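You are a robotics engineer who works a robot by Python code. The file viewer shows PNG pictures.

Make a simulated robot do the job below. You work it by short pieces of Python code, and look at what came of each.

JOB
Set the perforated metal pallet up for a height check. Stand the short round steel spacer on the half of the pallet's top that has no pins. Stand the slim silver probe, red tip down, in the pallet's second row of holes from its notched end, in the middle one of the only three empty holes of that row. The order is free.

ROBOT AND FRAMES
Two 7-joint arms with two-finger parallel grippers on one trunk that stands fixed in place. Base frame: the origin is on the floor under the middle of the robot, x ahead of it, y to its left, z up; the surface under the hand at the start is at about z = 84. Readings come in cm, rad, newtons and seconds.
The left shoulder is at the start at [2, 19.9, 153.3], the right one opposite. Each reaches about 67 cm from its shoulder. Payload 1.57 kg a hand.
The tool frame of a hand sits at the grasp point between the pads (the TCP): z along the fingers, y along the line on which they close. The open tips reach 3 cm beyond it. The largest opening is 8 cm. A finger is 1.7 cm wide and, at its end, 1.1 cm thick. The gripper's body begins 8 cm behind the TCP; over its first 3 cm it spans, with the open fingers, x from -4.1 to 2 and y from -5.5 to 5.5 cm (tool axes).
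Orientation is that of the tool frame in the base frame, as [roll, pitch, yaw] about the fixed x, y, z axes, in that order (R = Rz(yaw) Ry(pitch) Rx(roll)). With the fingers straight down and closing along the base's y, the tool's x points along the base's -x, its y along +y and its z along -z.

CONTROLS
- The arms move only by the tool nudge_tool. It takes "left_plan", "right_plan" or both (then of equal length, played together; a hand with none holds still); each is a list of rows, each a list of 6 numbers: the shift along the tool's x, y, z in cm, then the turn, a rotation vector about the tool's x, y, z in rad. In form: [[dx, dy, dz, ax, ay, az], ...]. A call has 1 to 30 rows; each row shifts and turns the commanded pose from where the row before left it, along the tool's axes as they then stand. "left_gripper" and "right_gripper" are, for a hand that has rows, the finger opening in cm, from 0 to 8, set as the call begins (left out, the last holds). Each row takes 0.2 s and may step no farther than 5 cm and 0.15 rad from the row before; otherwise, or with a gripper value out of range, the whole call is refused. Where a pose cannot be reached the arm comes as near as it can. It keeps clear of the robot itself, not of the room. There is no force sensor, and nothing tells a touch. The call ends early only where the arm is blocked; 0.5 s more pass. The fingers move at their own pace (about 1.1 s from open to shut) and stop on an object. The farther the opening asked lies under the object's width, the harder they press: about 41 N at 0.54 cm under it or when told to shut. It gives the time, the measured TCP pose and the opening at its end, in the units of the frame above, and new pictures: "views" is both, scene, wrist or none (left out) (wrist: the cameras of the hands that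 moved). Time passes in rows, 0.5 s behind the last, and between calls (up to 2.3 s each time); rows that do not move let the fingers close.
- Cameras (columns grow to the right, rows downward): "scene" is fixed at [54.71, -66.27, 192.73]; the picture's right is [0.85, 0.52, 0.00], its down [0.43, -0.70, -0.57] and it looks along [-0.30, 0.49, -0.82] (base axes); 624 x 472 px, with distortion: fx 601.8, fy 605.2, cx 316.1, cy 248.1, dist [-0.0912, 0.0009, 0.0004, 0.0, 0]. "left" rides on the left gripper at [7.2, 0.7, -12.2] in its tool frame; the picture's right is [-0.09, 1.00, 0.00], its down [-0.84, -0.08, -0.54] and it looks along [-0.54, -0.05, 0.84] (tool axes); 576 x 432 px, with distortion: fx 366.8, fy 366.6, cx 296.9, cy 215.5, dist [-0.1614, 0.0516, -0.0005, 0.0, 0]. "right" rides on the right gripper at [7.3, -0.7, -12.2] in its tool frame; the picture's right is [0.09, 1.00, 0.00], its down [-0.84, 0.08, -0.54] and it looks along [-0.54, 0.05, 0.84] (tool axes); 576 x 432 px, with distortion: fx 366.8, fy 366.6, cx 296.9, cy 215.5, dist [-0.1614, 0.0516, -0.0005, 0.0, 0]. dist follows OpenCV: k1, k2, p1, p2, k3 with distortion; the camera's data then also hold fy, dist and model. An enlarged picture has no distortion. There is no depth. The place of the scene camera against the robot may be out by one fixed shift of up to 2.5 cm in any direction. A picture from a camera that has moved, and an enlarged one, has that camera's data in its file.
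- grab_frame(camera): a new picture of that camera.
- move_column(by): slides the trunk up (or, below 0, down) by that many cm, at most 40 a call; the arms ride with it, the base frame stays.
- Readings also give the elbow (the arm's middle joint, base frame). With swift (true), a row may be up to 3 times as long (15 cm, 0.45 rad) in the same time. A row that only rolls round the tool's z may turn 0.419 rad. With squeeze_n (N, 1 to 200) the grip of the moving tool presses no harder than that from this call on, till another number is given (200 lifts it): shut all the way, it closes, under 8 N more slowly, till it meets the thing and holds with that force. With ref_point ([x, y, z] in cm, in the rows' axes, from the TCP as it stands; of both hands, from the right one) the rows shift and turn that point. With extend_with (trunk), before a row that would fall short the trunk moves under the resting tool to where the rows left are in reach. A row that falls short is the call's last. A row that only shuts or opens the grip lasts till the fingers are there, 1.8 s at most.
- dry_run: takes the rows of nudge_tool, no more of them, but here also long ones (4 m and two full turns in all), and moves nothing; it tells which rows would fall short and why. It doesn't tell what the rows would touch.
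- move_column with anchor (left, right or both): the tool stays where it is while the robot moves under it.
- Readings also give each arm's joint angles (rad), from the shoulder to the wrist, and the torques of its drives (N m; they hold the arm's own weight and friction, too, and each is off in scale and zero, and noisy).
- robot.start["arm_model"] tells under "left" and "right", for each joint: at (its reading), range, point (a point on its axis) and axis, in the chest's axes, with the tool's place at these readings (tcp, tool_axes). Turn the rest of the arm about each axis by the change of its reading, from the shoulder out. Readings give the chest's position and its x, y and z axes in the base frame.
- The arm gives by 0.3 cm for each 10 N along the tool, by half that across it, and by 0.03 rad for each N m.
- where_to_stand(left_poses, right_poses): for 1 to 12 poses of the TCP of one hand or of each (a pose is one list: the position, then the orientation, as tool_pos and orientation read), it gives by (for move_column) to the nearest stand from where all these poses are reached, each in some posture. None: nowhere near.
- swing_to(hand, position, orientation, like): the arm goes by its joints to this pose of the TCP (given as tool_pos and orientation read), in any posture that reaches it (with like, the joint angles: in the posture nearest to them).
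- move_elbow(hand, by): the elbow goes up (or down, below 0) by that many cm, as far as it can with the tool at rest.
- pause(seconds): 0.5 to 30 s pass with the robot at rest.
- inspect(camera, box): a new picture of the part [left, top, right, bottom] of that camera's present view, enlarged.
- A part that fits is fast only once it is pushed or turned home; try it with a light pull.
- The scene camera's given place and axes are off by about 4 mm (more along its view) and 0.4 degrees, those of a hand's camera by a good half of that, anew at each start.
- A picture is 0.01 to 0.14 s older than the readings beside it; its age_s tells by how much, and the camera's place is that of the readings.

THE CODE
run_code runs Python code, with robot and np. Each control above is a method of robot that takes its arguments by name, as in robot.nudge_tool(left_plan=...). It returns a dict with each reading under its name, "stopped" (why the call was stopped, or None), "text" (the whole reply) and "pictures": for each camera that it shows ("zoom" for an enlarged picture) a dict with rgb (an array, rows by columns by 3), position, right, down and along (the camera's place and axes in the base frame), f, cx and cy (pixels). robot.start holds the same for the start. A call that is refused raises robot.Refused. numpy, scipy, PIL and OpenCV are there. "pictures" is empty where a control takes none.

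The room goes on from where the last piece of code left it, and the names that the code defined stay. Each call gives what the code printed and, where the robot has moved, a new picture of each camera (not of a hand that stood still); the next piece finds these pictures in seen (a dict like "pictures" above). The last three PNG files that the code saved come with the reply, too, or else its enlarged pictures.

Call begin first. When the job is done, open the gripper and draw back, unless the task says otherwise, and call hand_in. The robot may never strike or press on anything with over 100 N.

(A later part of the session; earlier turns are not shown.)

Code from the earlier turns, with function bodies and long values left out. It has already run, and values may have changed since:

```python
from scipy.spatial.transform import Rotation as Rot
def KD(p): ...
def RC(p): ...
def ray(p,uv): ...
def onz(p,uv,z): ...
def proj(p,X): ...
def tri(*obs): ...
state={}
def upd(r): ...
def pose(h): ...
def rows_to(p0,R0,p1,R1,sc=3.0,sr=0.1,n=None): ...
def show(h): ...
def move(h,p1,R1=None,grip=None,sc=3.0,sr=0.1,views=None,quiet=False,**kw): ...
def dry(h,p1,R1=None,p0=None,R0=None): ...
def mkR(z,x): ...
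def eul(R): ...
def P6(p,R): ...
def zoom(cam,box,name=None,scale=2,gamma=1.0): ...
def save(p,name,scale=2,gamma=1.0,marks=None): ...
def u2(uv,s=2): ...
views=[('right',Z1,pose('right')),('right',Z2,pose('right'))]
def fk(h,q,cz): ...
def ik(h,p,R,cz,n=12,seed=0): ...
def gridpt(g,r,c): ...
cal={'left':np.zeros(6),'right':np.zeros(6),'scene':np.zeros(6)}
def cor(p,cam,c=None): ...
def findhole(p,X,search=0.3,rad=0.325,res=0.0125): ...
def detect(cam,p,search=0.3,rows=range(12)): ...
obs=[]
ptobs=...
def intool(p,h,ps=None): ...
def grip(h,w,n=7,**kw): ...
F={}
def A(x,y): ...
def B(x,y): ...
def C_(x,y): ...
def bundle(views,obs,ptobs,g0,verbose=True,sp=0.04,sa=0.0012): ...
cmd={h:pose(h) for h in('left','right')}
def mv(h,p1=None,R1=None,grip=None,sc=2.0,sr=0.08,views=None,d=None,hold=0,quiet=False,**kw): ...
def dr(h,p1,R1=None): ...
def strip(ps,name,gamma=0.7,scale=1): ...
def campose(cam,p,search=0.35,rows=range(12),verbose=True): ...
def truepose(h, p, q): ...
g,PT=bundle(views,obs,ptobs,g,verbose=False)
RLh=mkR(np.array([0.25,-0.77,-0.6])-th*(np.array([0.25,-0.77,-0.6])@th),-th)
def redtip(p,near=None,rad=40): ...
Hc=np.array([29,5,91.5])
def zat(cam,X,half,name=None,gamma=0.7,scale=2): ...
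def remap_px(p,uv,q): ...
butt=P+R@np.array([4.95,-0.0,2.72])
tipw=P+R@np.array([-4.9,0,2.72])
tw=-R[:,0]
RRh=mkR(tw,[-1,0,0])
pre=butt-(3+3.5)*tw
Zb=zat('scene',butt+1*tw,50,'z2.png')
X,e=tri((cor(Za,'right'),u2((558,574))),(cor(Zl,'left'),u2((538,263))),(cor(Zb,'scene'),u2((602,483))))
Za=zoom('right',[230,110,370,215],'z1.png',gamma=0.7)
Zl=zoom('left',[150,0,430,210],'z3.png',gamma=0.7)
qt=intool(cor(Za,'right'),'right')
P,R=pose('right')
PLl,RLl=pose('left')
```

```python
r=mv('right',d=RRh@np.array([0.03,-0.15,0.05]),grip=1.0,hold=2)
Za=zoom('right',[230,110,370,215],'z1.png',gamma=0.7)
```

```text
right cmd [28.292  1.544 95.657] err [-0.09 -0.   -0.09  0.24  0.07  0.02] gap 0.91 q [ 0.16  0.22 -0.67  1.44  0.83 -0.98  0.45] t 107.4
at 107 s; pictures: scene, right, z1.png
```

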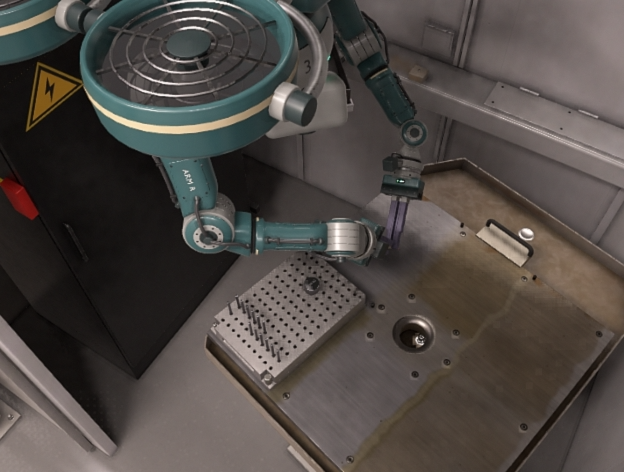

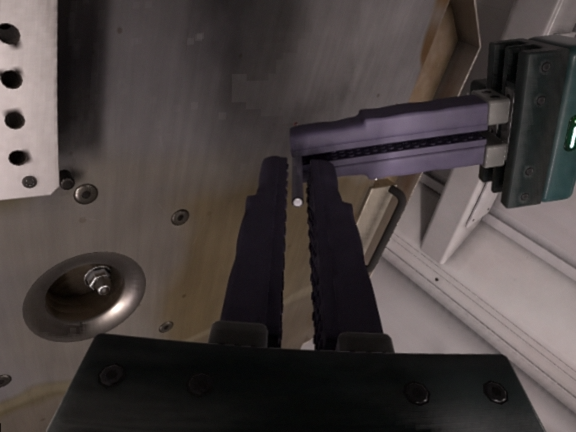

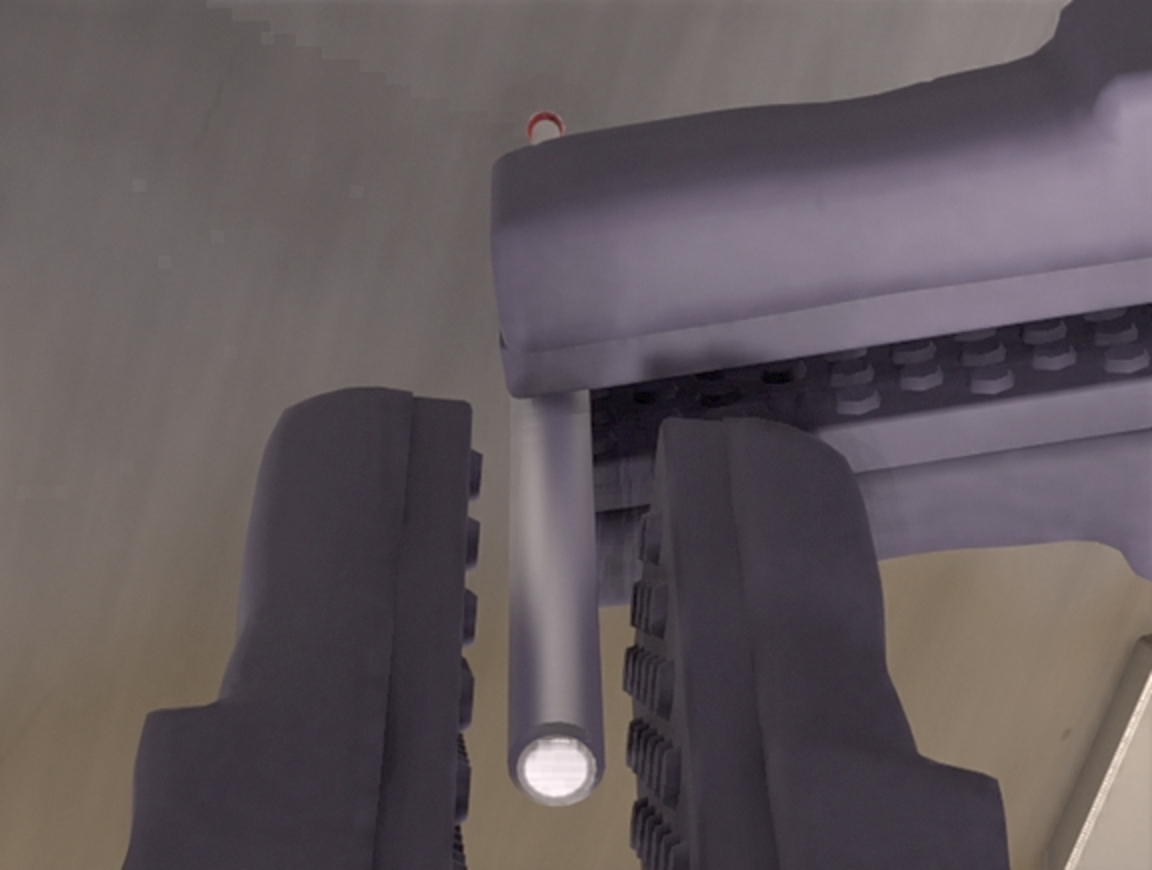

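```python
qt=intool(cor(Za,'right'),'right')
print(onz(qt,u2((556,764)),0.52),onz(qt,u2((545,130)),10.36))
r=mv('right',grip=0,hold=4)
Za=zoom('right',[230,110,370,215],'z1.png',gamma=0.7);Zl=zoom('left',[150,0,430,210],'z3.png',gamma=0.7)
print(state['left_finger_gap'],state['left_joint torques'],state['right_joint torques'])
```

```text
[-0.148  0.102  0.52 ] [-0.204  0.114 10.36 ]
right cmd [28.292  1.544 95.657] err [-0.09 -0.   -0.09  0.18  0.07  0.02] gap 0.38 q [ 0.16  0.22 -0.67  1.44  0.83 -0.98  0.45] t 109.0
0.34 [4.53, 1.34, 2.05, 2.97, 0.58, -0.09, 0.0] [4.76, -1.31, 1.47, 4.9, 0.31, 0.42, 0.04]
at 109 s; pictures: scene, right, z1.png, z3.png
```

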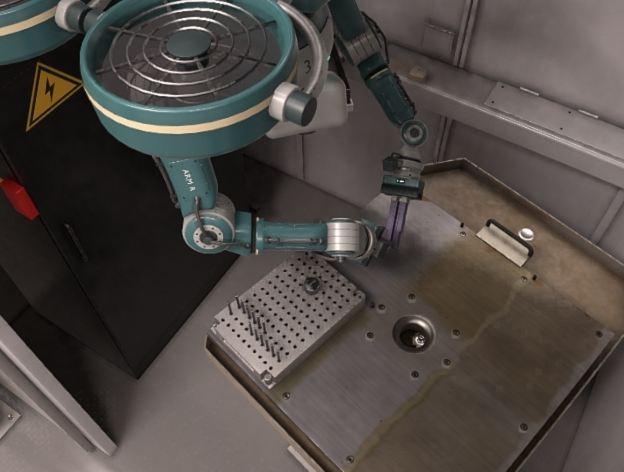

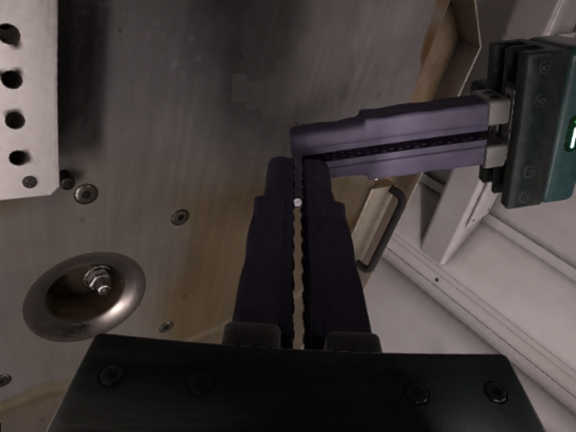

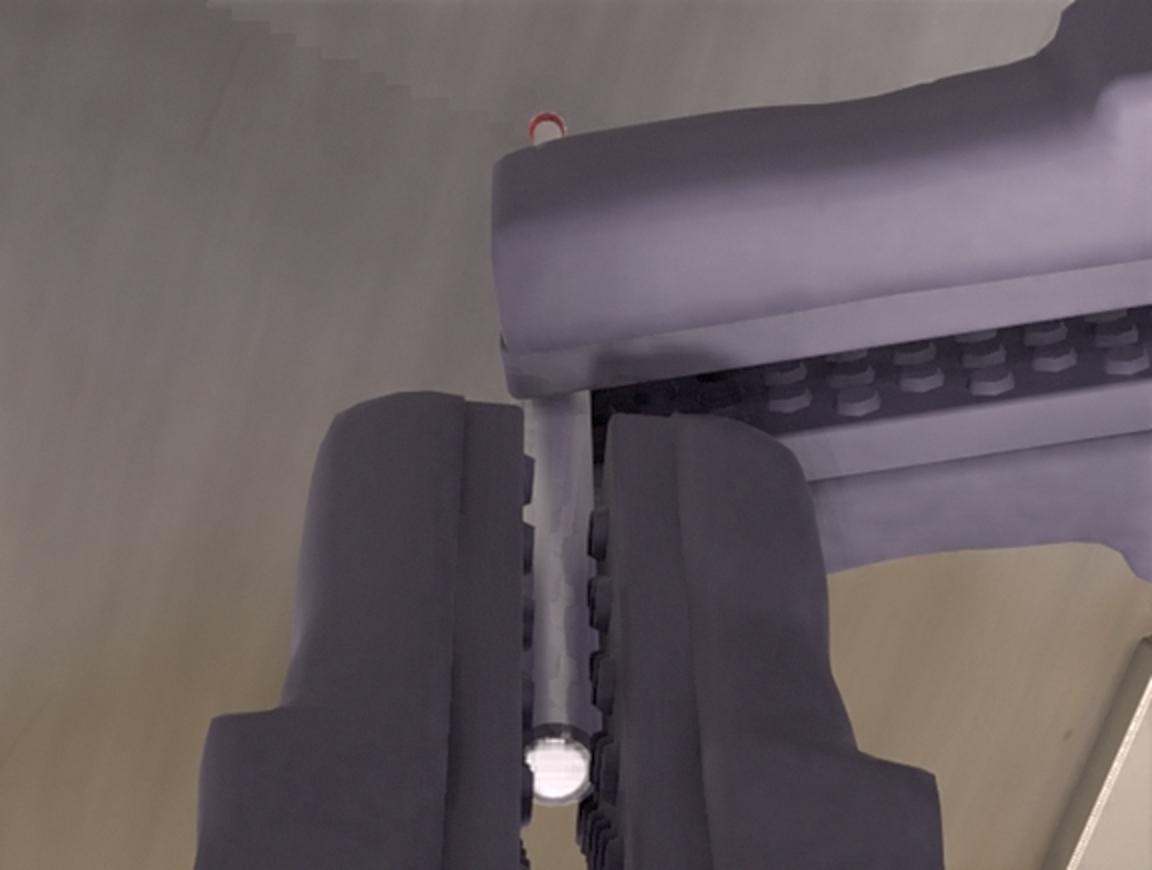

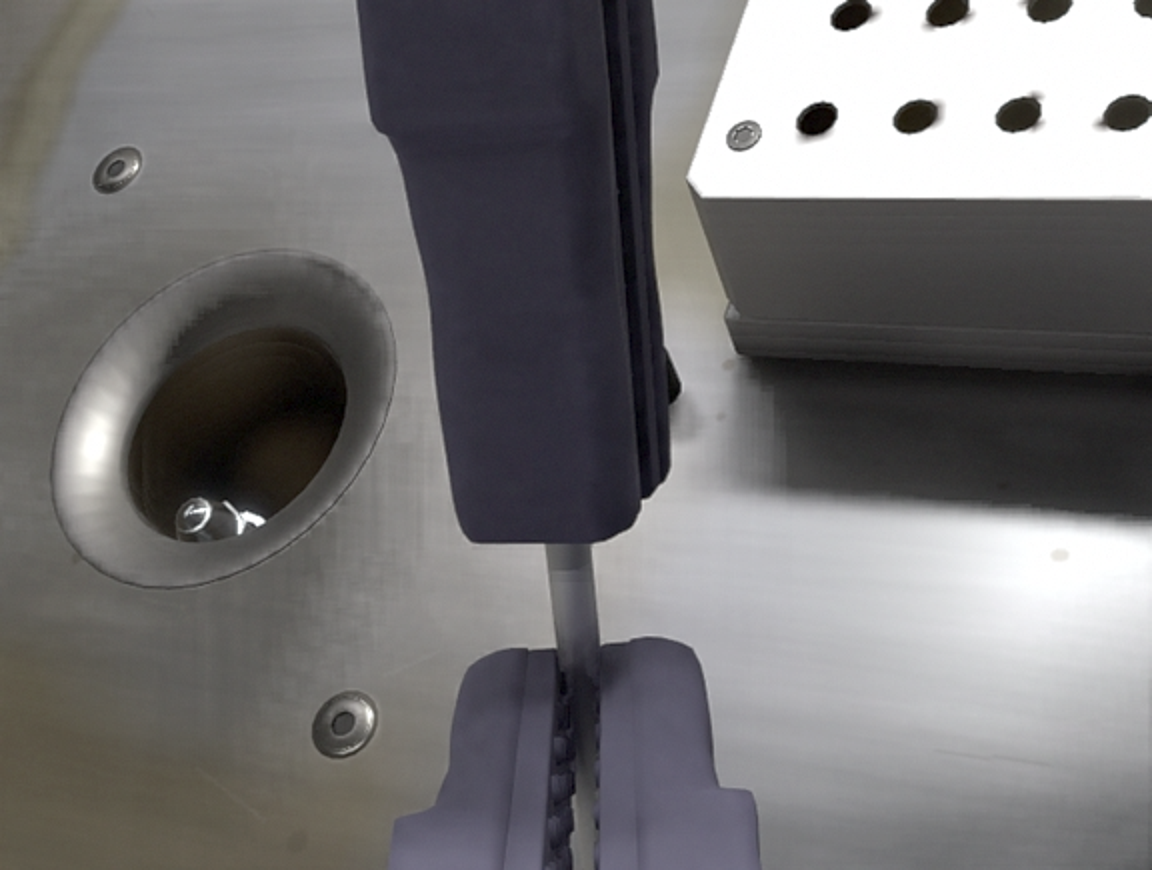

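```python
r=mv('left',grip=2.5,hold=4)
r=mv('left',d=-6*RLh[:,2],sc=1.0,views='both')
r=upd(robot.pause(seconds=1));print(state['right_finger_gap'])
R0img=zoom('right',[248,115,344,187],'z1.png',gamma=0.7)
P,R=pose('right')
Zl=zat('left',P+6*R[:,2],110,'z2.png')
for h,p in (('right',R0img),('left',Zl)):
    q=intool(p,h);print(h,q['position'],RC(q).T)
```

```text
left cmd [28.331  7.108 93.083] err [-0.05  0.01  0.08  0.16 -0.08  0.11] gap 2.55 q [ 0.09  0.46 -0.65  1.2   1.7  -0.72  1.14] t 110.6
left cmd [26.855 11.759 96.575] err [ 0.06 -0.19 -0.02  0.16 -0.08  0.11] gap 2.55 q [-0.03  0.68 -0.57  1.45  1.75 -0.75  1.22] t 112.3
0.31
right [  7.084  -0.646 -12.224] [[ 0.094  0.996 -0.003]
 [-0.837  0.077 -0.542]
 [-0.539  0.054  0.841]]
left [  7.216   0.854 -12.3  ] [[-0.092  0.996  0.002]
 [-0.836 -0.076 -0.543]
 [-0.541 -0.051  0.839]]
at 113 s; pictures: scene, left, z1.png, z2.png
```

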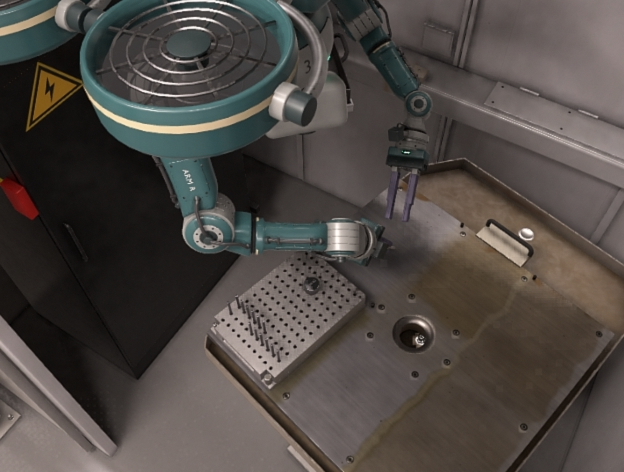

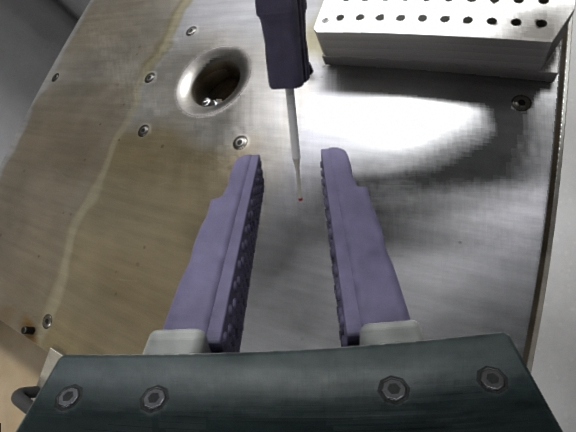

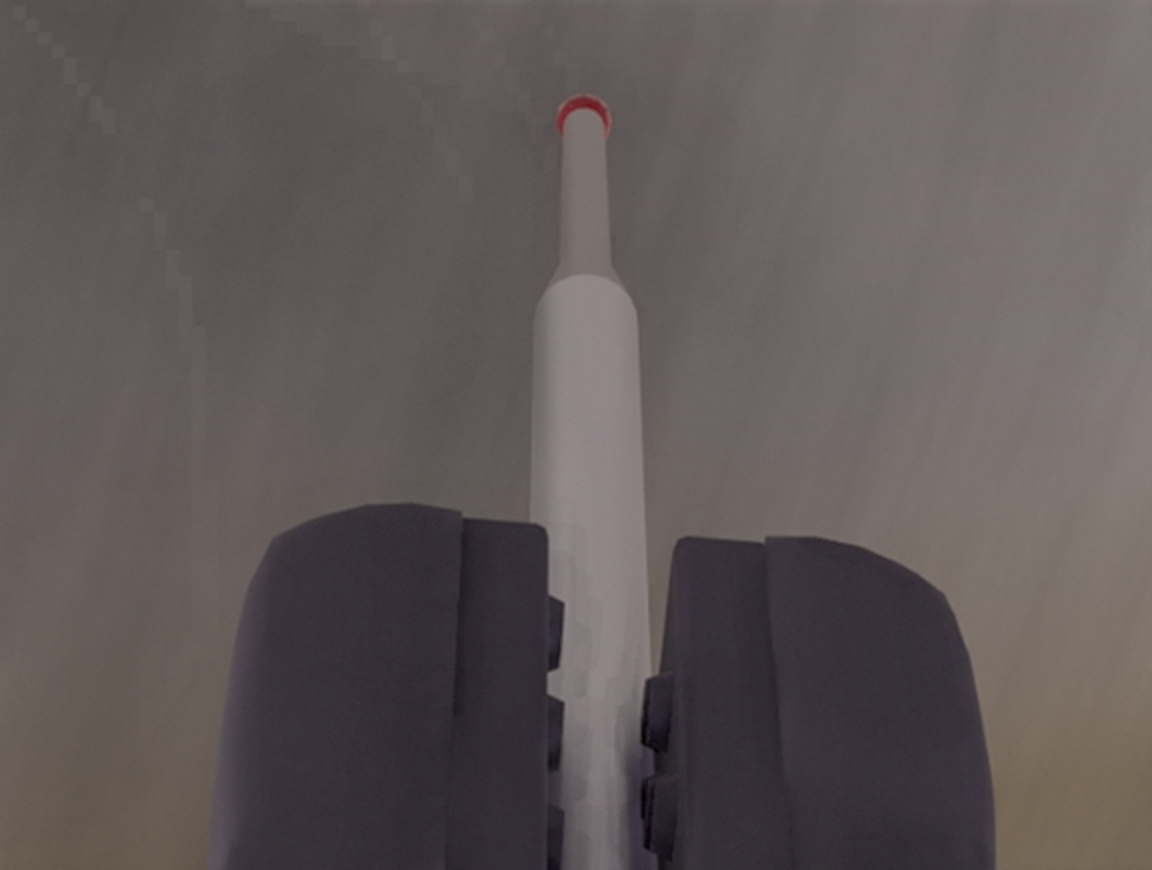

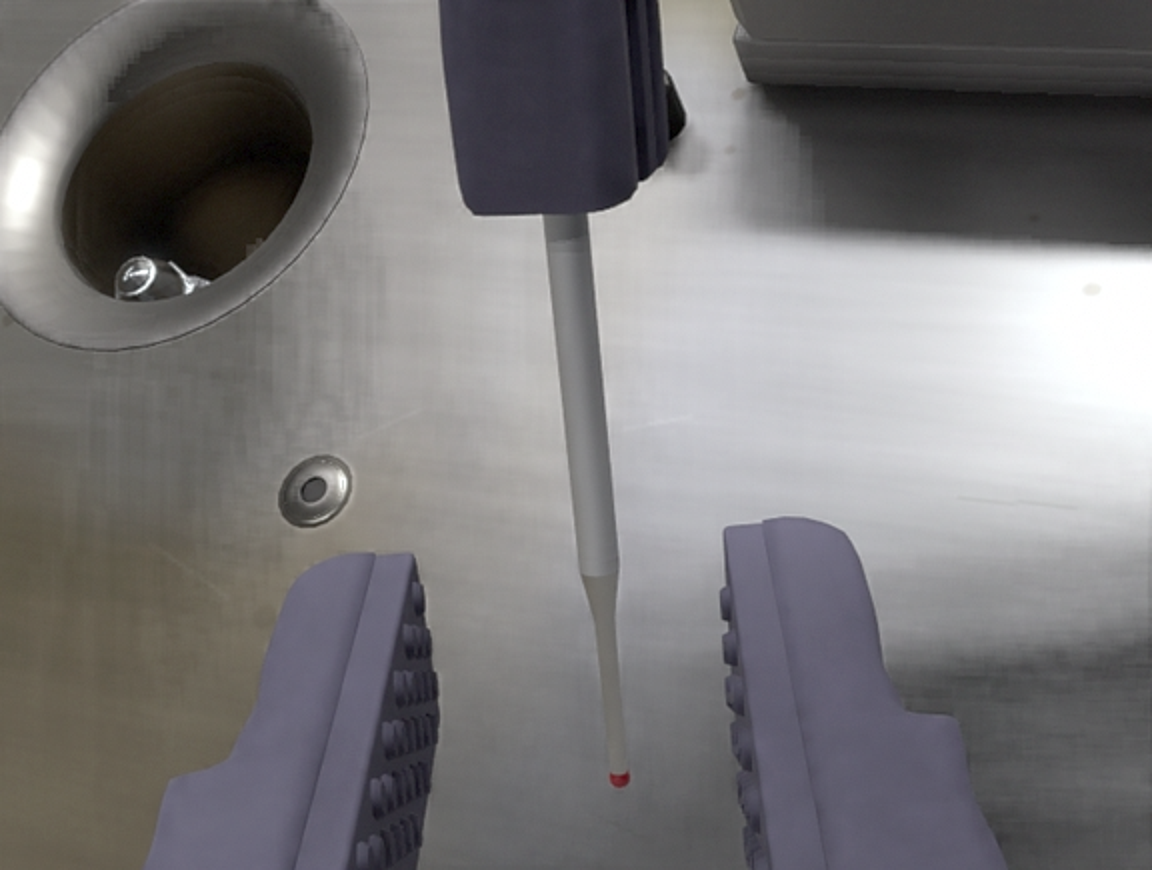

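```python
samp={'left':[],'right':[]}
for cam,p,ps in views:
    if cam!='scene': samp[cam].append(intool(p,cam,ps))
for (h,k),(p,ps,gap) in F.items(): samp[h].append(intool(p,h,ps))
CT={}
for h in samp:
    pos=np.array([q['position'] for q in samp[h]]);print(h,pos.round(2).tolist(),pos.mean(0))
    Rm_=Rot.from_matrix([RC(q) for q in samp[h]]).mean().as_matrix()
    print(np.degrees([np.linalg.norm(Rot.from_matrix(Rm_.T@RC(q)).as_rotvec()) for q in samp[h]]))
    CT[h]=(np.array([7.2,0.7,-12.2]) if h=='left' else np.array([7.3,-0.7,-12.2]),Rm_)
for i in range(3):
    p=robot.grab_frame(camera='right');print(p['pictures']['right']['position'],p.get('right_tool_pos'),p['text'][:200])
```

```text
left [[7.5, 0.58, -12.07], [7.27, 0.62, -12.11], [7.36, 0.61, -12.15], [7.31, 0.54, -12.33], [7.31, 0.54, -12.33], [7.31, 0.54, -12.33]] [  7.345   0.574 -12.218]
[0.131 0.115 0.112 0.039 0.04  0.04 ]
right [[7.41, -0.64, -12.24], [7.41, -0.64, -12.24], [7.31, -0.76, -12.15], [7.2, -0.72, -12.2], [7.36, -0.76, -12.1], [7.18, -0.67, -12.16], [7.18, -0.67, -12.16], [7.18, -0.67, -12.16]] [  7.277  -0.693 -12.178]
[0.128 0.128 0.231 0.129 0.043 0.104 0.104 0.104]
[ 19.73  -6.08 103.94] None taken
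[ 19.73  -6.08 103.94] None taken
[ 19.73  -6.08 103.94] None taken
at 113 s; pictures: none, as the robot has not moved
```

```python
def intool(p,h,ps=None):
    q=dict(p);q['position']=CT[h][0].copy();q['right'],q['down'],q['along']=CT[h][1].T;return q
g,PT=bundle(views,obs,ptobs,g)
qt=cor(intool(R0img,'right'),'right')
tipuv=u2((584,121))
Xt,e=tri((cor(R0img,'right'),tipuv),(cor(Zl,'left'),u2((619.5,777))));print('tip world',Xt,e)
c=cor(R0img,'right');tip_t=np.array(qt['position'])+RC(qt)@RC(c).T@(Xt-c['position']);print('tip in tool',tip_t)
qa=cor(intool(Za,'right'),'right')
print('butt',onz(qa,u2((556,766)),tip_t[2]-9.84))
```

```text
grid [ 11.171 -24.787  87.832  -0.245   1.591   2.101] sd [0.031 0.026 0.053 0.001 0.002 0.002]
finger [0.832 0.084 2.988] [0.008 0.011 0.063]
left [ 0.143 -0.035  0.334] [ 0.095  0.231 -0.225]
right [-0.079 -0.197 -0.183] [0.041 0.243 0.046]
scene [-0.108 -1.436 -0.408] [ 0.446 -0.218 -0.017]
tip [29.603  3.833 84.133] [0.032 0.026 0.059]
butt [21.78   9.769 84.16 ] [0.031 0.029 0.063]
neck [27.247  5.625 84.193] [0.032 0.027 0.061]
spot [ 42.379 -28.076  84.191] [0.039 0.027 0.075]
spc [ 44.353 -27.772  86.069] [0.041 0.028 0.066]
[0.2, 0.35, 0.46, 0.25, 0.17, 0.19, 0.17, 0.17, 0.26, 0.23, ('tip', [-0.2, 0.4]), ('tip', [0.2, -0.6]), ('tip', [-0.5, 0.1]), ('tip', [0.1, 0.1]), ('tip', [0.1, -0.1]), ('butt', [0.7, -0.7]), ('butt', [0.4, 0.9]), ('butt', [-0.8, 0.5]), ('butt', [0.1, 0.4]), ('neck', [-0.9, -0.3]), ('neck', [0.4, 0.1]), ('neck', [-0.4, -1.0]), ('neck', [1.2, -0.1]), ('spot', [-0.3, 0.1]), ('spot', [-0.2, 0.3]), ('spot', [0.0, -0.6]), ('spot', [0.4, -0.6]), ('spc', [0.4, 0.1]), ('spc', [0.4, -0.4]), ('spc', [0.2, 0.8]), ('spc', [-1.2, 1.4]), ('r8a', [-1.0, 1.0]), ('r8a', [-1.0, -0.0]), ('r2', [2.0, 2.0]), ('r2', [-1.0, 1.0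]), ('r8b', [-1.0, 2.0]), ('r8b', [-0.0, -3.0]), ('l8a', [-1.0, -3.0]), ('l8a', [-2.0, -1.0]), ('l2', [0.0, -3.0]), ('l2', [-1.0, -1.0]), ('l8b', [0.0, 0.0]), ('l8b', [1.0, 3.0])]
right [ 12.8 -24.8 120.2] [-0.069 -0.047  0.109] [ 0.014 -0.08  -0.089]
right [ 10.3 -36.7 115.8] [ 0.003 -0.029 -0.014] [ 0.096 -0.026  0.104]
right [ 10.5 -13.9 115.8] [-0.017 -0.053 -0.037] [ 0.043  0.027 -0.104]
left [ 23.5  10.6 117.5] [0.08  0.092 0.085] [ 0.021  0.187 -0.011]
left [ 20.4   2.9 113.4] [-0.049  0.014 -0.062] [-0.045 -0.072 -0.065]
left [ 15.4  21.4 109.6] [0.024 0.056 0.037] [-0.094 -0.007 -0.002]
scene [ 54.7 -66.3 192.7] [-0. -0.  0.] [-0. -0. -0.]
right [ 12.5 -14.2 104.3] [ 0.043 -0.07  -0.072] [0.037 0.049 0.114]
left [ 20.3  11.8 100.9] [0.029 0.048 0.028] [-0.042  0.025  0.005]
right [ 32.8 -29.  113.9] [0.027 0.043 0.009] [-0.07   0.04  -0.001]
right [ 30.8 -28.8 102.1] [ 0.032 -0.018  0.002] [0.018 0.034 0.003]
right [ 32.1 -28.4  98. ] [ 0.034  0.034 -0.013] [-0.027  0.03   0.004]
tip world [29.512  7.993 87.784] [0.087, 0.087]
tip in tool [ 0.078 -0.02  10.209]
butt [ 0.097 -0.019  0.369]
at 113 s; pictures: none, as the robot has not moved
```

```python
r=mv('left',[27,22,104],sc=2)
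cdir=np.array([np.cos(g[3]),np.sin(g[3]),0]);rdir=np.array([-np.sin(g[3]),np.cos(g[3]),0])
Ri=mkR([0,0,-1],-rdir)
r=mv('right',[29,-4,101],sc=1.0)
Rmid=mkR([0,0,-1],[-0.8,-0.6,0])
dr('right',[29,-12,104],Rmid)
r=mv('right',[29,-12,104],Rmid,sc=1.0,sr=0.06)
r=upd(robot.move_column(by=9,anchor='right'));print(r['stopped']);show('right');show('left');cmd['left']=pose('left')
hole=g[:3].copy()
dr('right',[hole[0],hole[1],105],Ri)
dr('right',[hole[0],hole[1],94],Ri)
R1img=zoom('right',[248,115,344,187]);strip([R0img,R1img],'z1.png')
```

```text
left cmd [ 27.  22. 104.] err [-0.04 -0.08  0.23  0.16 -0.08  0.11] gap 2.55 q [-0.17  1.03 -0.32  1.59  2.06 -0.92  1.16] t 115.1
right cmd [ 29.  -4. 101.] err [-0.18  0.01  0.02  0.29  0.01  0.54] gap 0.31 q [ 0.15  0.42 -0.56  1.73  0.96 -1.16  0.52] t 117.1
every row is in reach
right cmd [ 29. -12. 104.] err [-0.05  0.07 -0.18 -0.21  0.13  0.52] gap 0.31 q [ 0.56  0.48 -0.94  1.84  0.74 -1.78  0.32] t 120.7
None
right pos [ 28.91 -11.99 103.82] ori [-3.14  -0.002 -2.489] gap 0.31 q [ 0.482  0.414 -1.028  1.504  0.625 -1.452  0.213] elbow [13.72, -27.7, 129.59] chest z 149.2
left pos [ 26.93  21.93 113.06] ori [-2.741 -0.884 -1.761] gap 2.55 q [-0.168  1.026 -0.325  1.59   2.058 -0.92   1.164] elbow [2.27, 39.71, 136.12] chest z 149.2
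every row is in reach
every row is in reach
at 123 s; pictures: scene, right, left, z1.png
```

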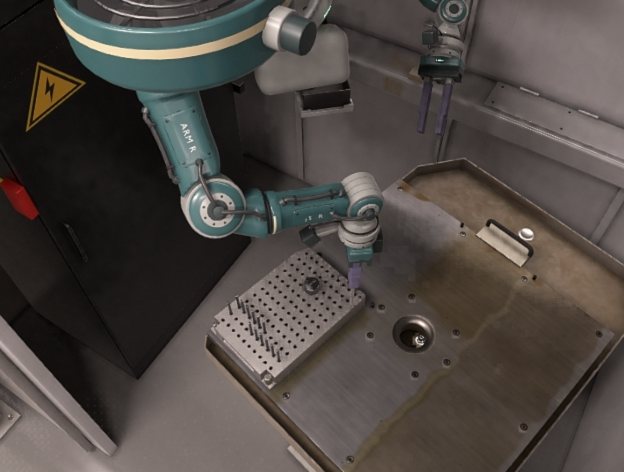

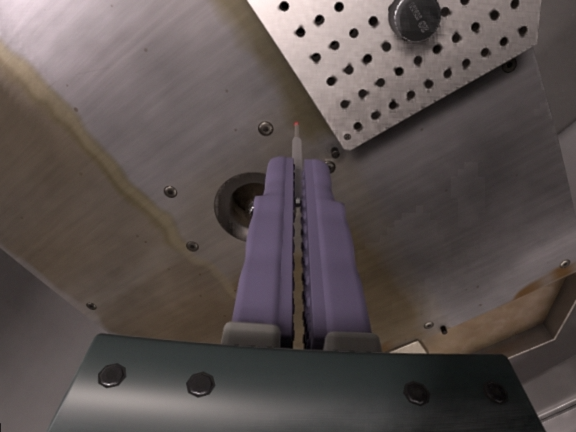

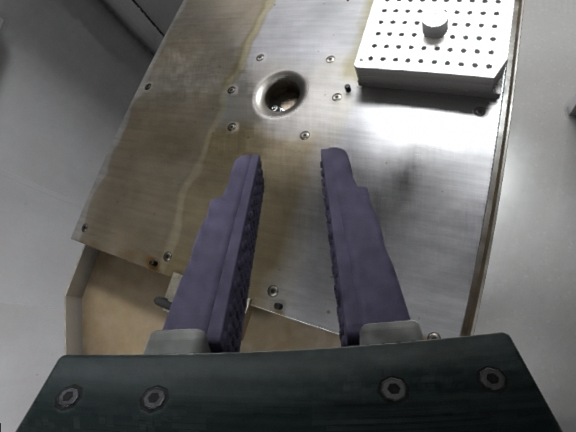

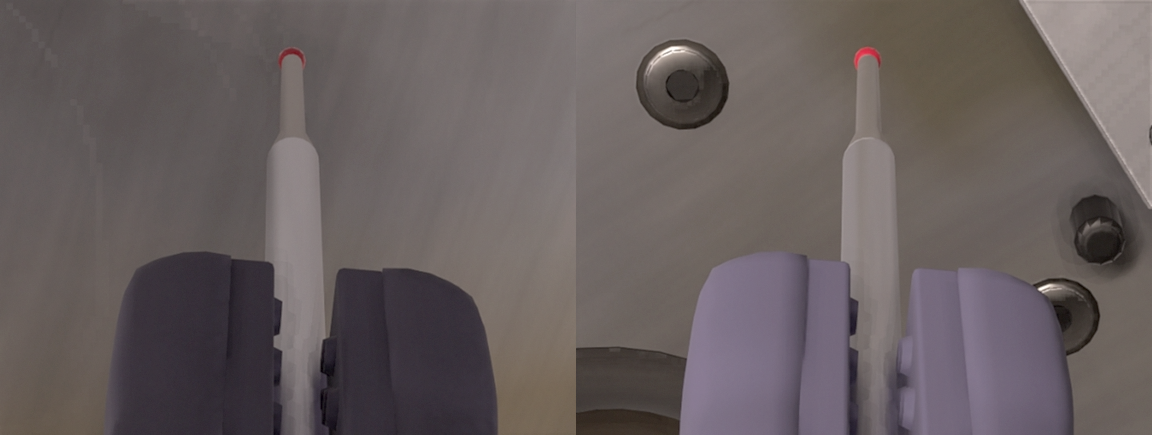

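```python
r=mv('right',[28,-14,105.2],sc=1.0)
r=mv('right',[hole[0],hole[1],105.2],Ri,sc=1.0,sr=0.05)
Zd=zoom('right',[150,0,450,225],'z1.png',gamma=0.8)
q,x,o=campose('right',Zd)
def toolfromcam(h,q):
    qt=cor(intool(q,h),h);R=RC(q)@RC(qt).T;return np.array(q['position'])-R@np.array(qt['position']),R
P,R=toolfromcam('right',q);print('tool',P,'tip',P+R@tip_t,'hole',hole,'axis',R[:,2])
save(Zd,'z1.png',2,0.8,marks=[proj(q,hole)])
R2img=zoom('right',[248,115,344,187]);strip([R0img,R2img],'z2.png')
```

```text
right cmd [ 28.  -14.  105.2] err [-0.1   0.02 -0.04 -0.14  0.04  0.52] gap 0.31 q [ 0.45  0.52 -1.    1.64  0.65 -1.49  0.22] t 123.8
right cmd [ 11.171 -24.787 105.2  ] err [-0.02 -0.07 -0.06  0.12 -0.24  0.5 ] gap 0.31 q [ 0.04  1.22 -1.18  2.21  0.46 -1.07 -0.14] t 128.2
right 43 holes; rms 0.3758726188893801 corr [ 0.019 -0.087  0.044] [ 0.057  0.075 -0.069]
tool [ 11.219 -25.029 105.064] tip [ 11.258 -25.06   94.855] hole [ 11.171 -24.787  87.832] axis [ 0.004  0.005 -1.   ]
at 128 s; pictures: scene, right, z1.png, z2.png
```

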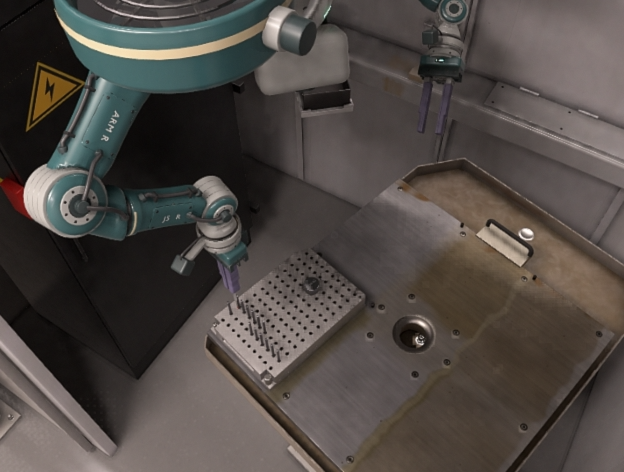

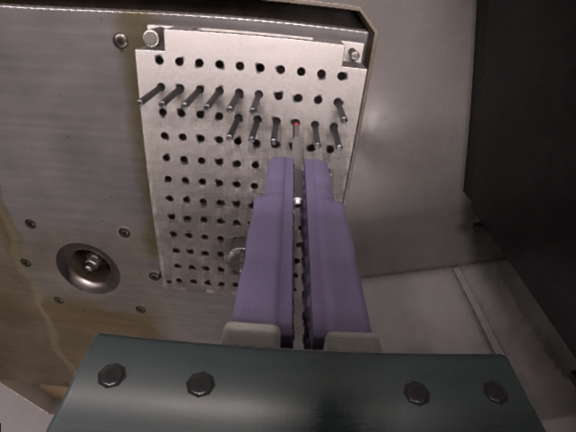

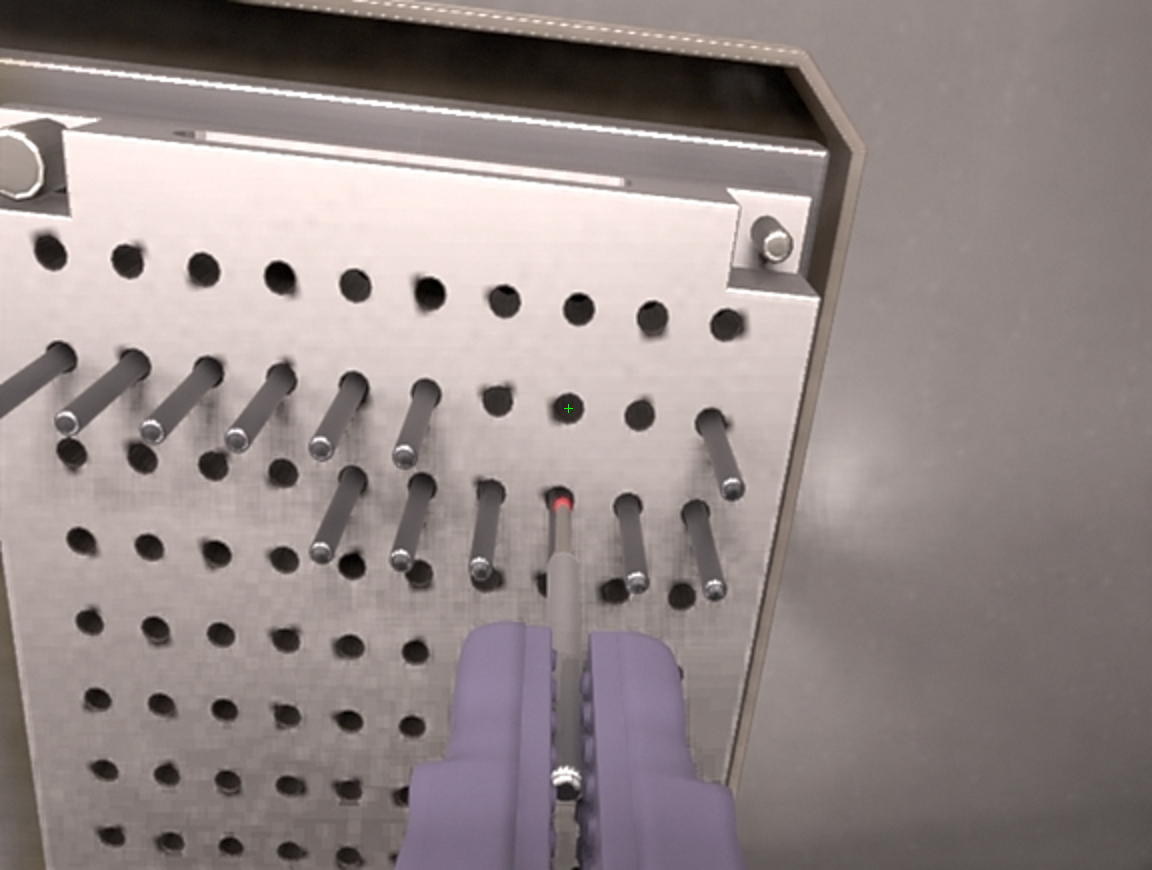

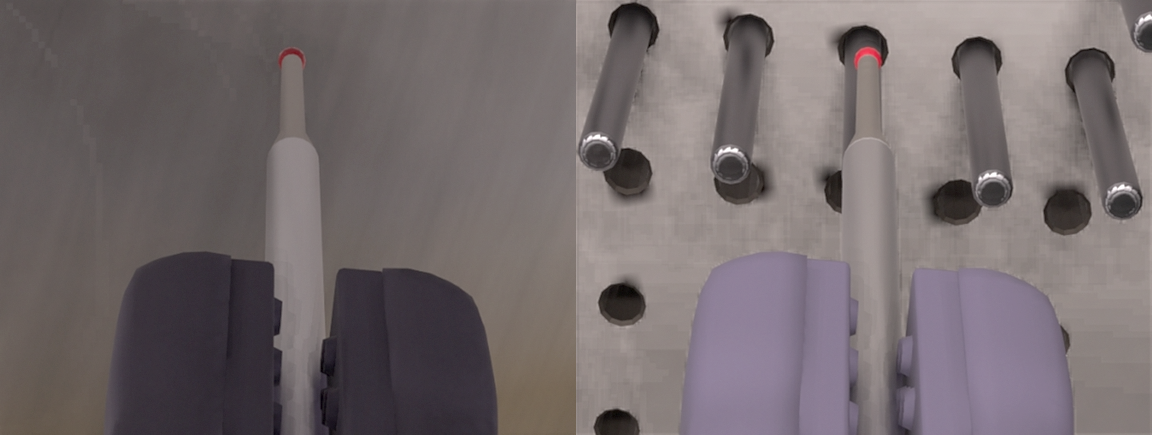

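```python
r=mv('right',d=[-0.09,0.27,-(94.855-88.75)],sc=0.7)
def measure(show_=True):
    Zd=zoom('right',[170,20,430,215]);q,x,o=campose('right',Zd,rows=range(5),verbose=False)
    P,R=toolfromcam('right',q)
    Zt=zoom('right',[248,85,344,157]);qz=cor(Zt,'right',cal['right']+x)
    Zs=zat('scene',hole+[0,0,1.5],26);qs,xs,os_=campose('scene',Zs,rows=range(5),verbose=False)
    print(len(o),len(os_),'tip by wrist - hole',P+R@tip_t-hole,'axis',R[:,2])
    return Zd,q,Zt,qz,Zs,qs,P,R
Zd,q,Zt,qz,Zs,qs,P,R=measure()
rt=redtip(Zs,proj(qs,P+R@tip_t),40);print(rt)
tuv=remap_px(R0img,tipuv,Zt)
if rt: 
    X,e=tri((qz,tuv),(qs,rt[0]));print('stereo tip - hole',X-hole,e)
save(Zt,'z1.png',2,0.8,marks=[proj(qz,hole),tuv]);save(Zs,'z2.png',2,0.7,marks=[proj(qs,hole),proj(qs,hole+[0,0,1]),proj(qs,hole+[0,0,7])])
```

```text
right cmd [ 11.081 -24.517  99.095] err [ 0.09 -0.13 -0.08  0.08 -0.17  0.27] gap 0.31 q [ 0.02  1.03 -1.22  1.91  0.4  -0.94 -0.19] t 130.4
19 8 tip by wrist - hole [-0.017  0.043  0.973] axis [ 0.001  0.005 -1.   ]
(array([333.324, 258.5  ]), 9.190953254699707)
stereo tip - hole [0.01  0.235 0.641] [0.011, 0.011]
at 130 s; pictures: scene, right, z1.png, z2.png
```

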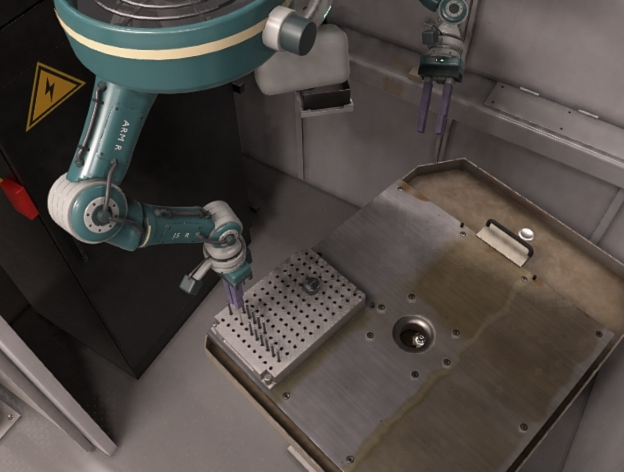

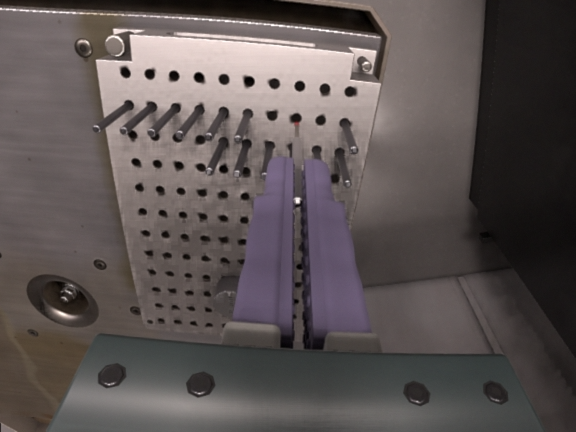

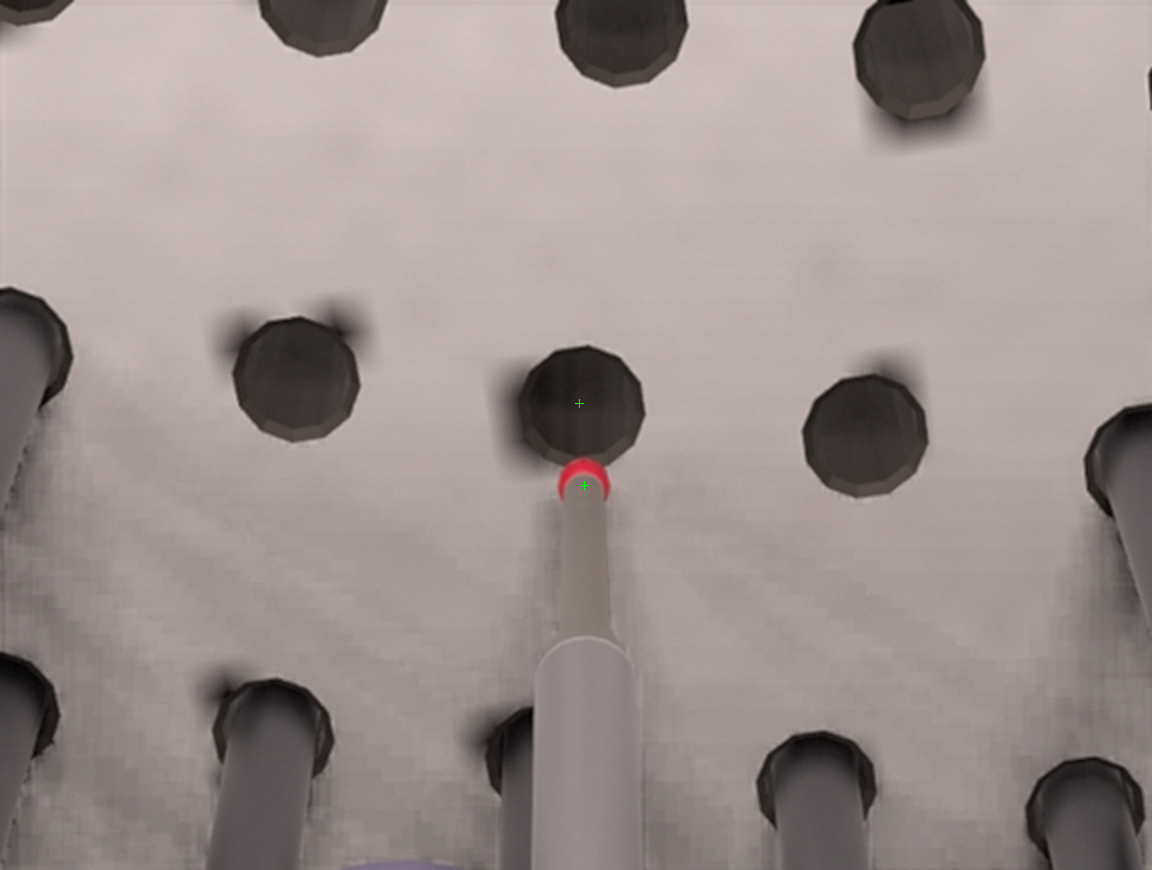

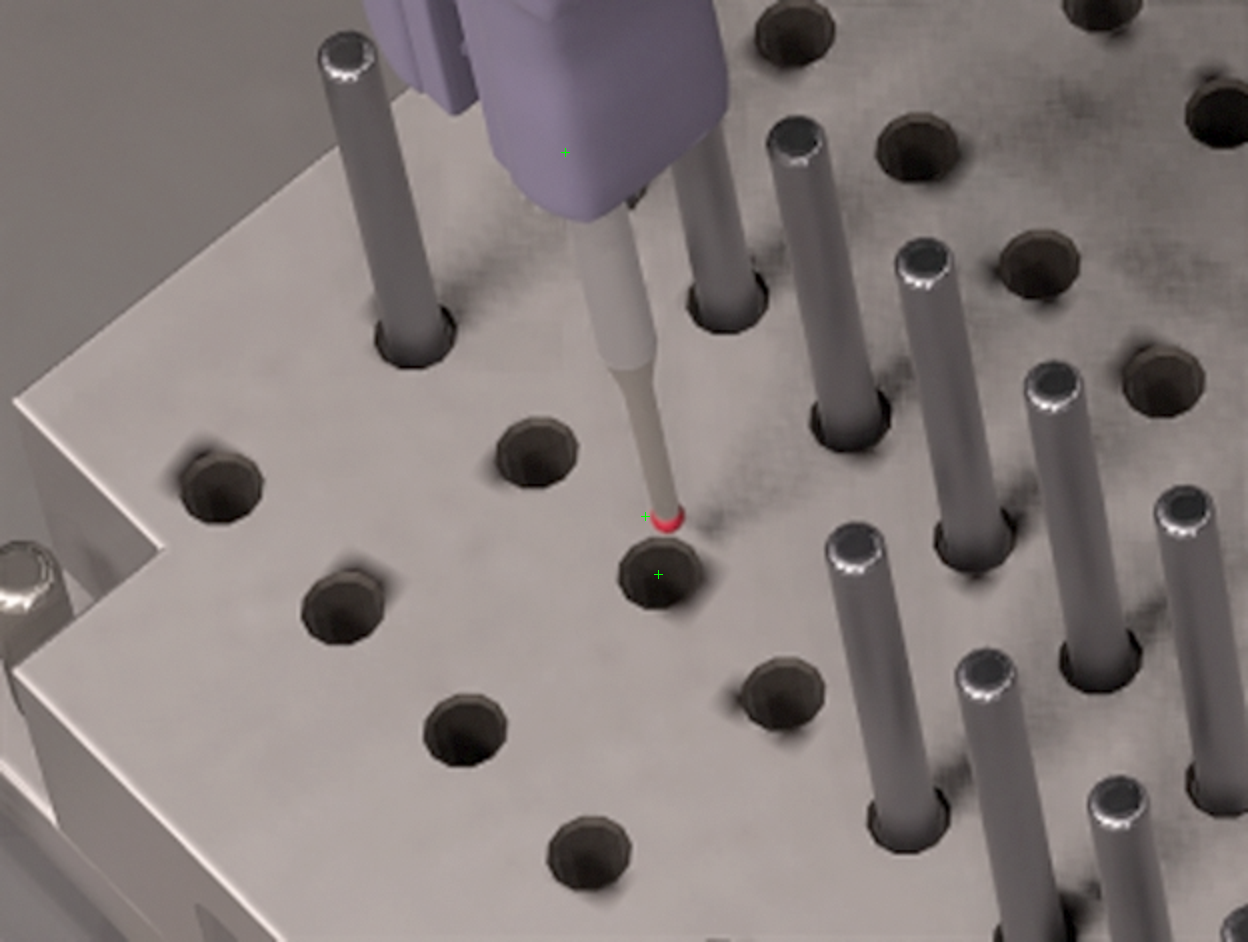

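```python
def meas2():
    global Zd,q,Zt,qz,Zs,qs,P,R,X
    Zd,q,Zt,qz,Zs,qs,P,R=measure()
    rt=redtip(Zs,proj(qs,P+R@tip_t),40)
    tuv=remap_px(R0img,tipuv,Zt)
    print('wrist tip px',redtip(Zt,tuv,30),tuv)
    if rt:
        X,e=tri((qz,tuv),(qs,rt[0]));print('stereo tip - hole',X-hole,e,'tip in tool',R.T@(X-P))
    save(Zt,'z1.png',2,0.8,marks=[proj(qz,hole),tuv]);save(Zs,'z2.png',2,0.7,marks=[proj(qs,hole+[0,0,k]) for k in (0,1,2,3,4,5)])
r=mv('right',d=[-0.01,-0.22,-0.3],sc=0.7,hold=2)
meas2()
```

```text
right cmd [ 11.071 -24.737  98.795] err [ 0.06 -0.08 -0.03  0.08 -0.17  0.27] gap 0.31 q [ 0.02  1.03 -1.22  1.89  0.4  -0.93 -0.2 ] t 131.2
18 8 tip by wrist - hole [-0.022 -0.212  0.695] axis [ 0.001  0.006 -1.   ]
wrist tip px (array([291.278, 242.272]), 15.385411262512207) [291.875 242.344]
stereo tip - hole [ 0.004 -0.025  0.382] [0.011, 0.011] tip in tool [-0.108 -0.001 10.522]
at 131 s; pictures: scene, z1.png, z2.png
```

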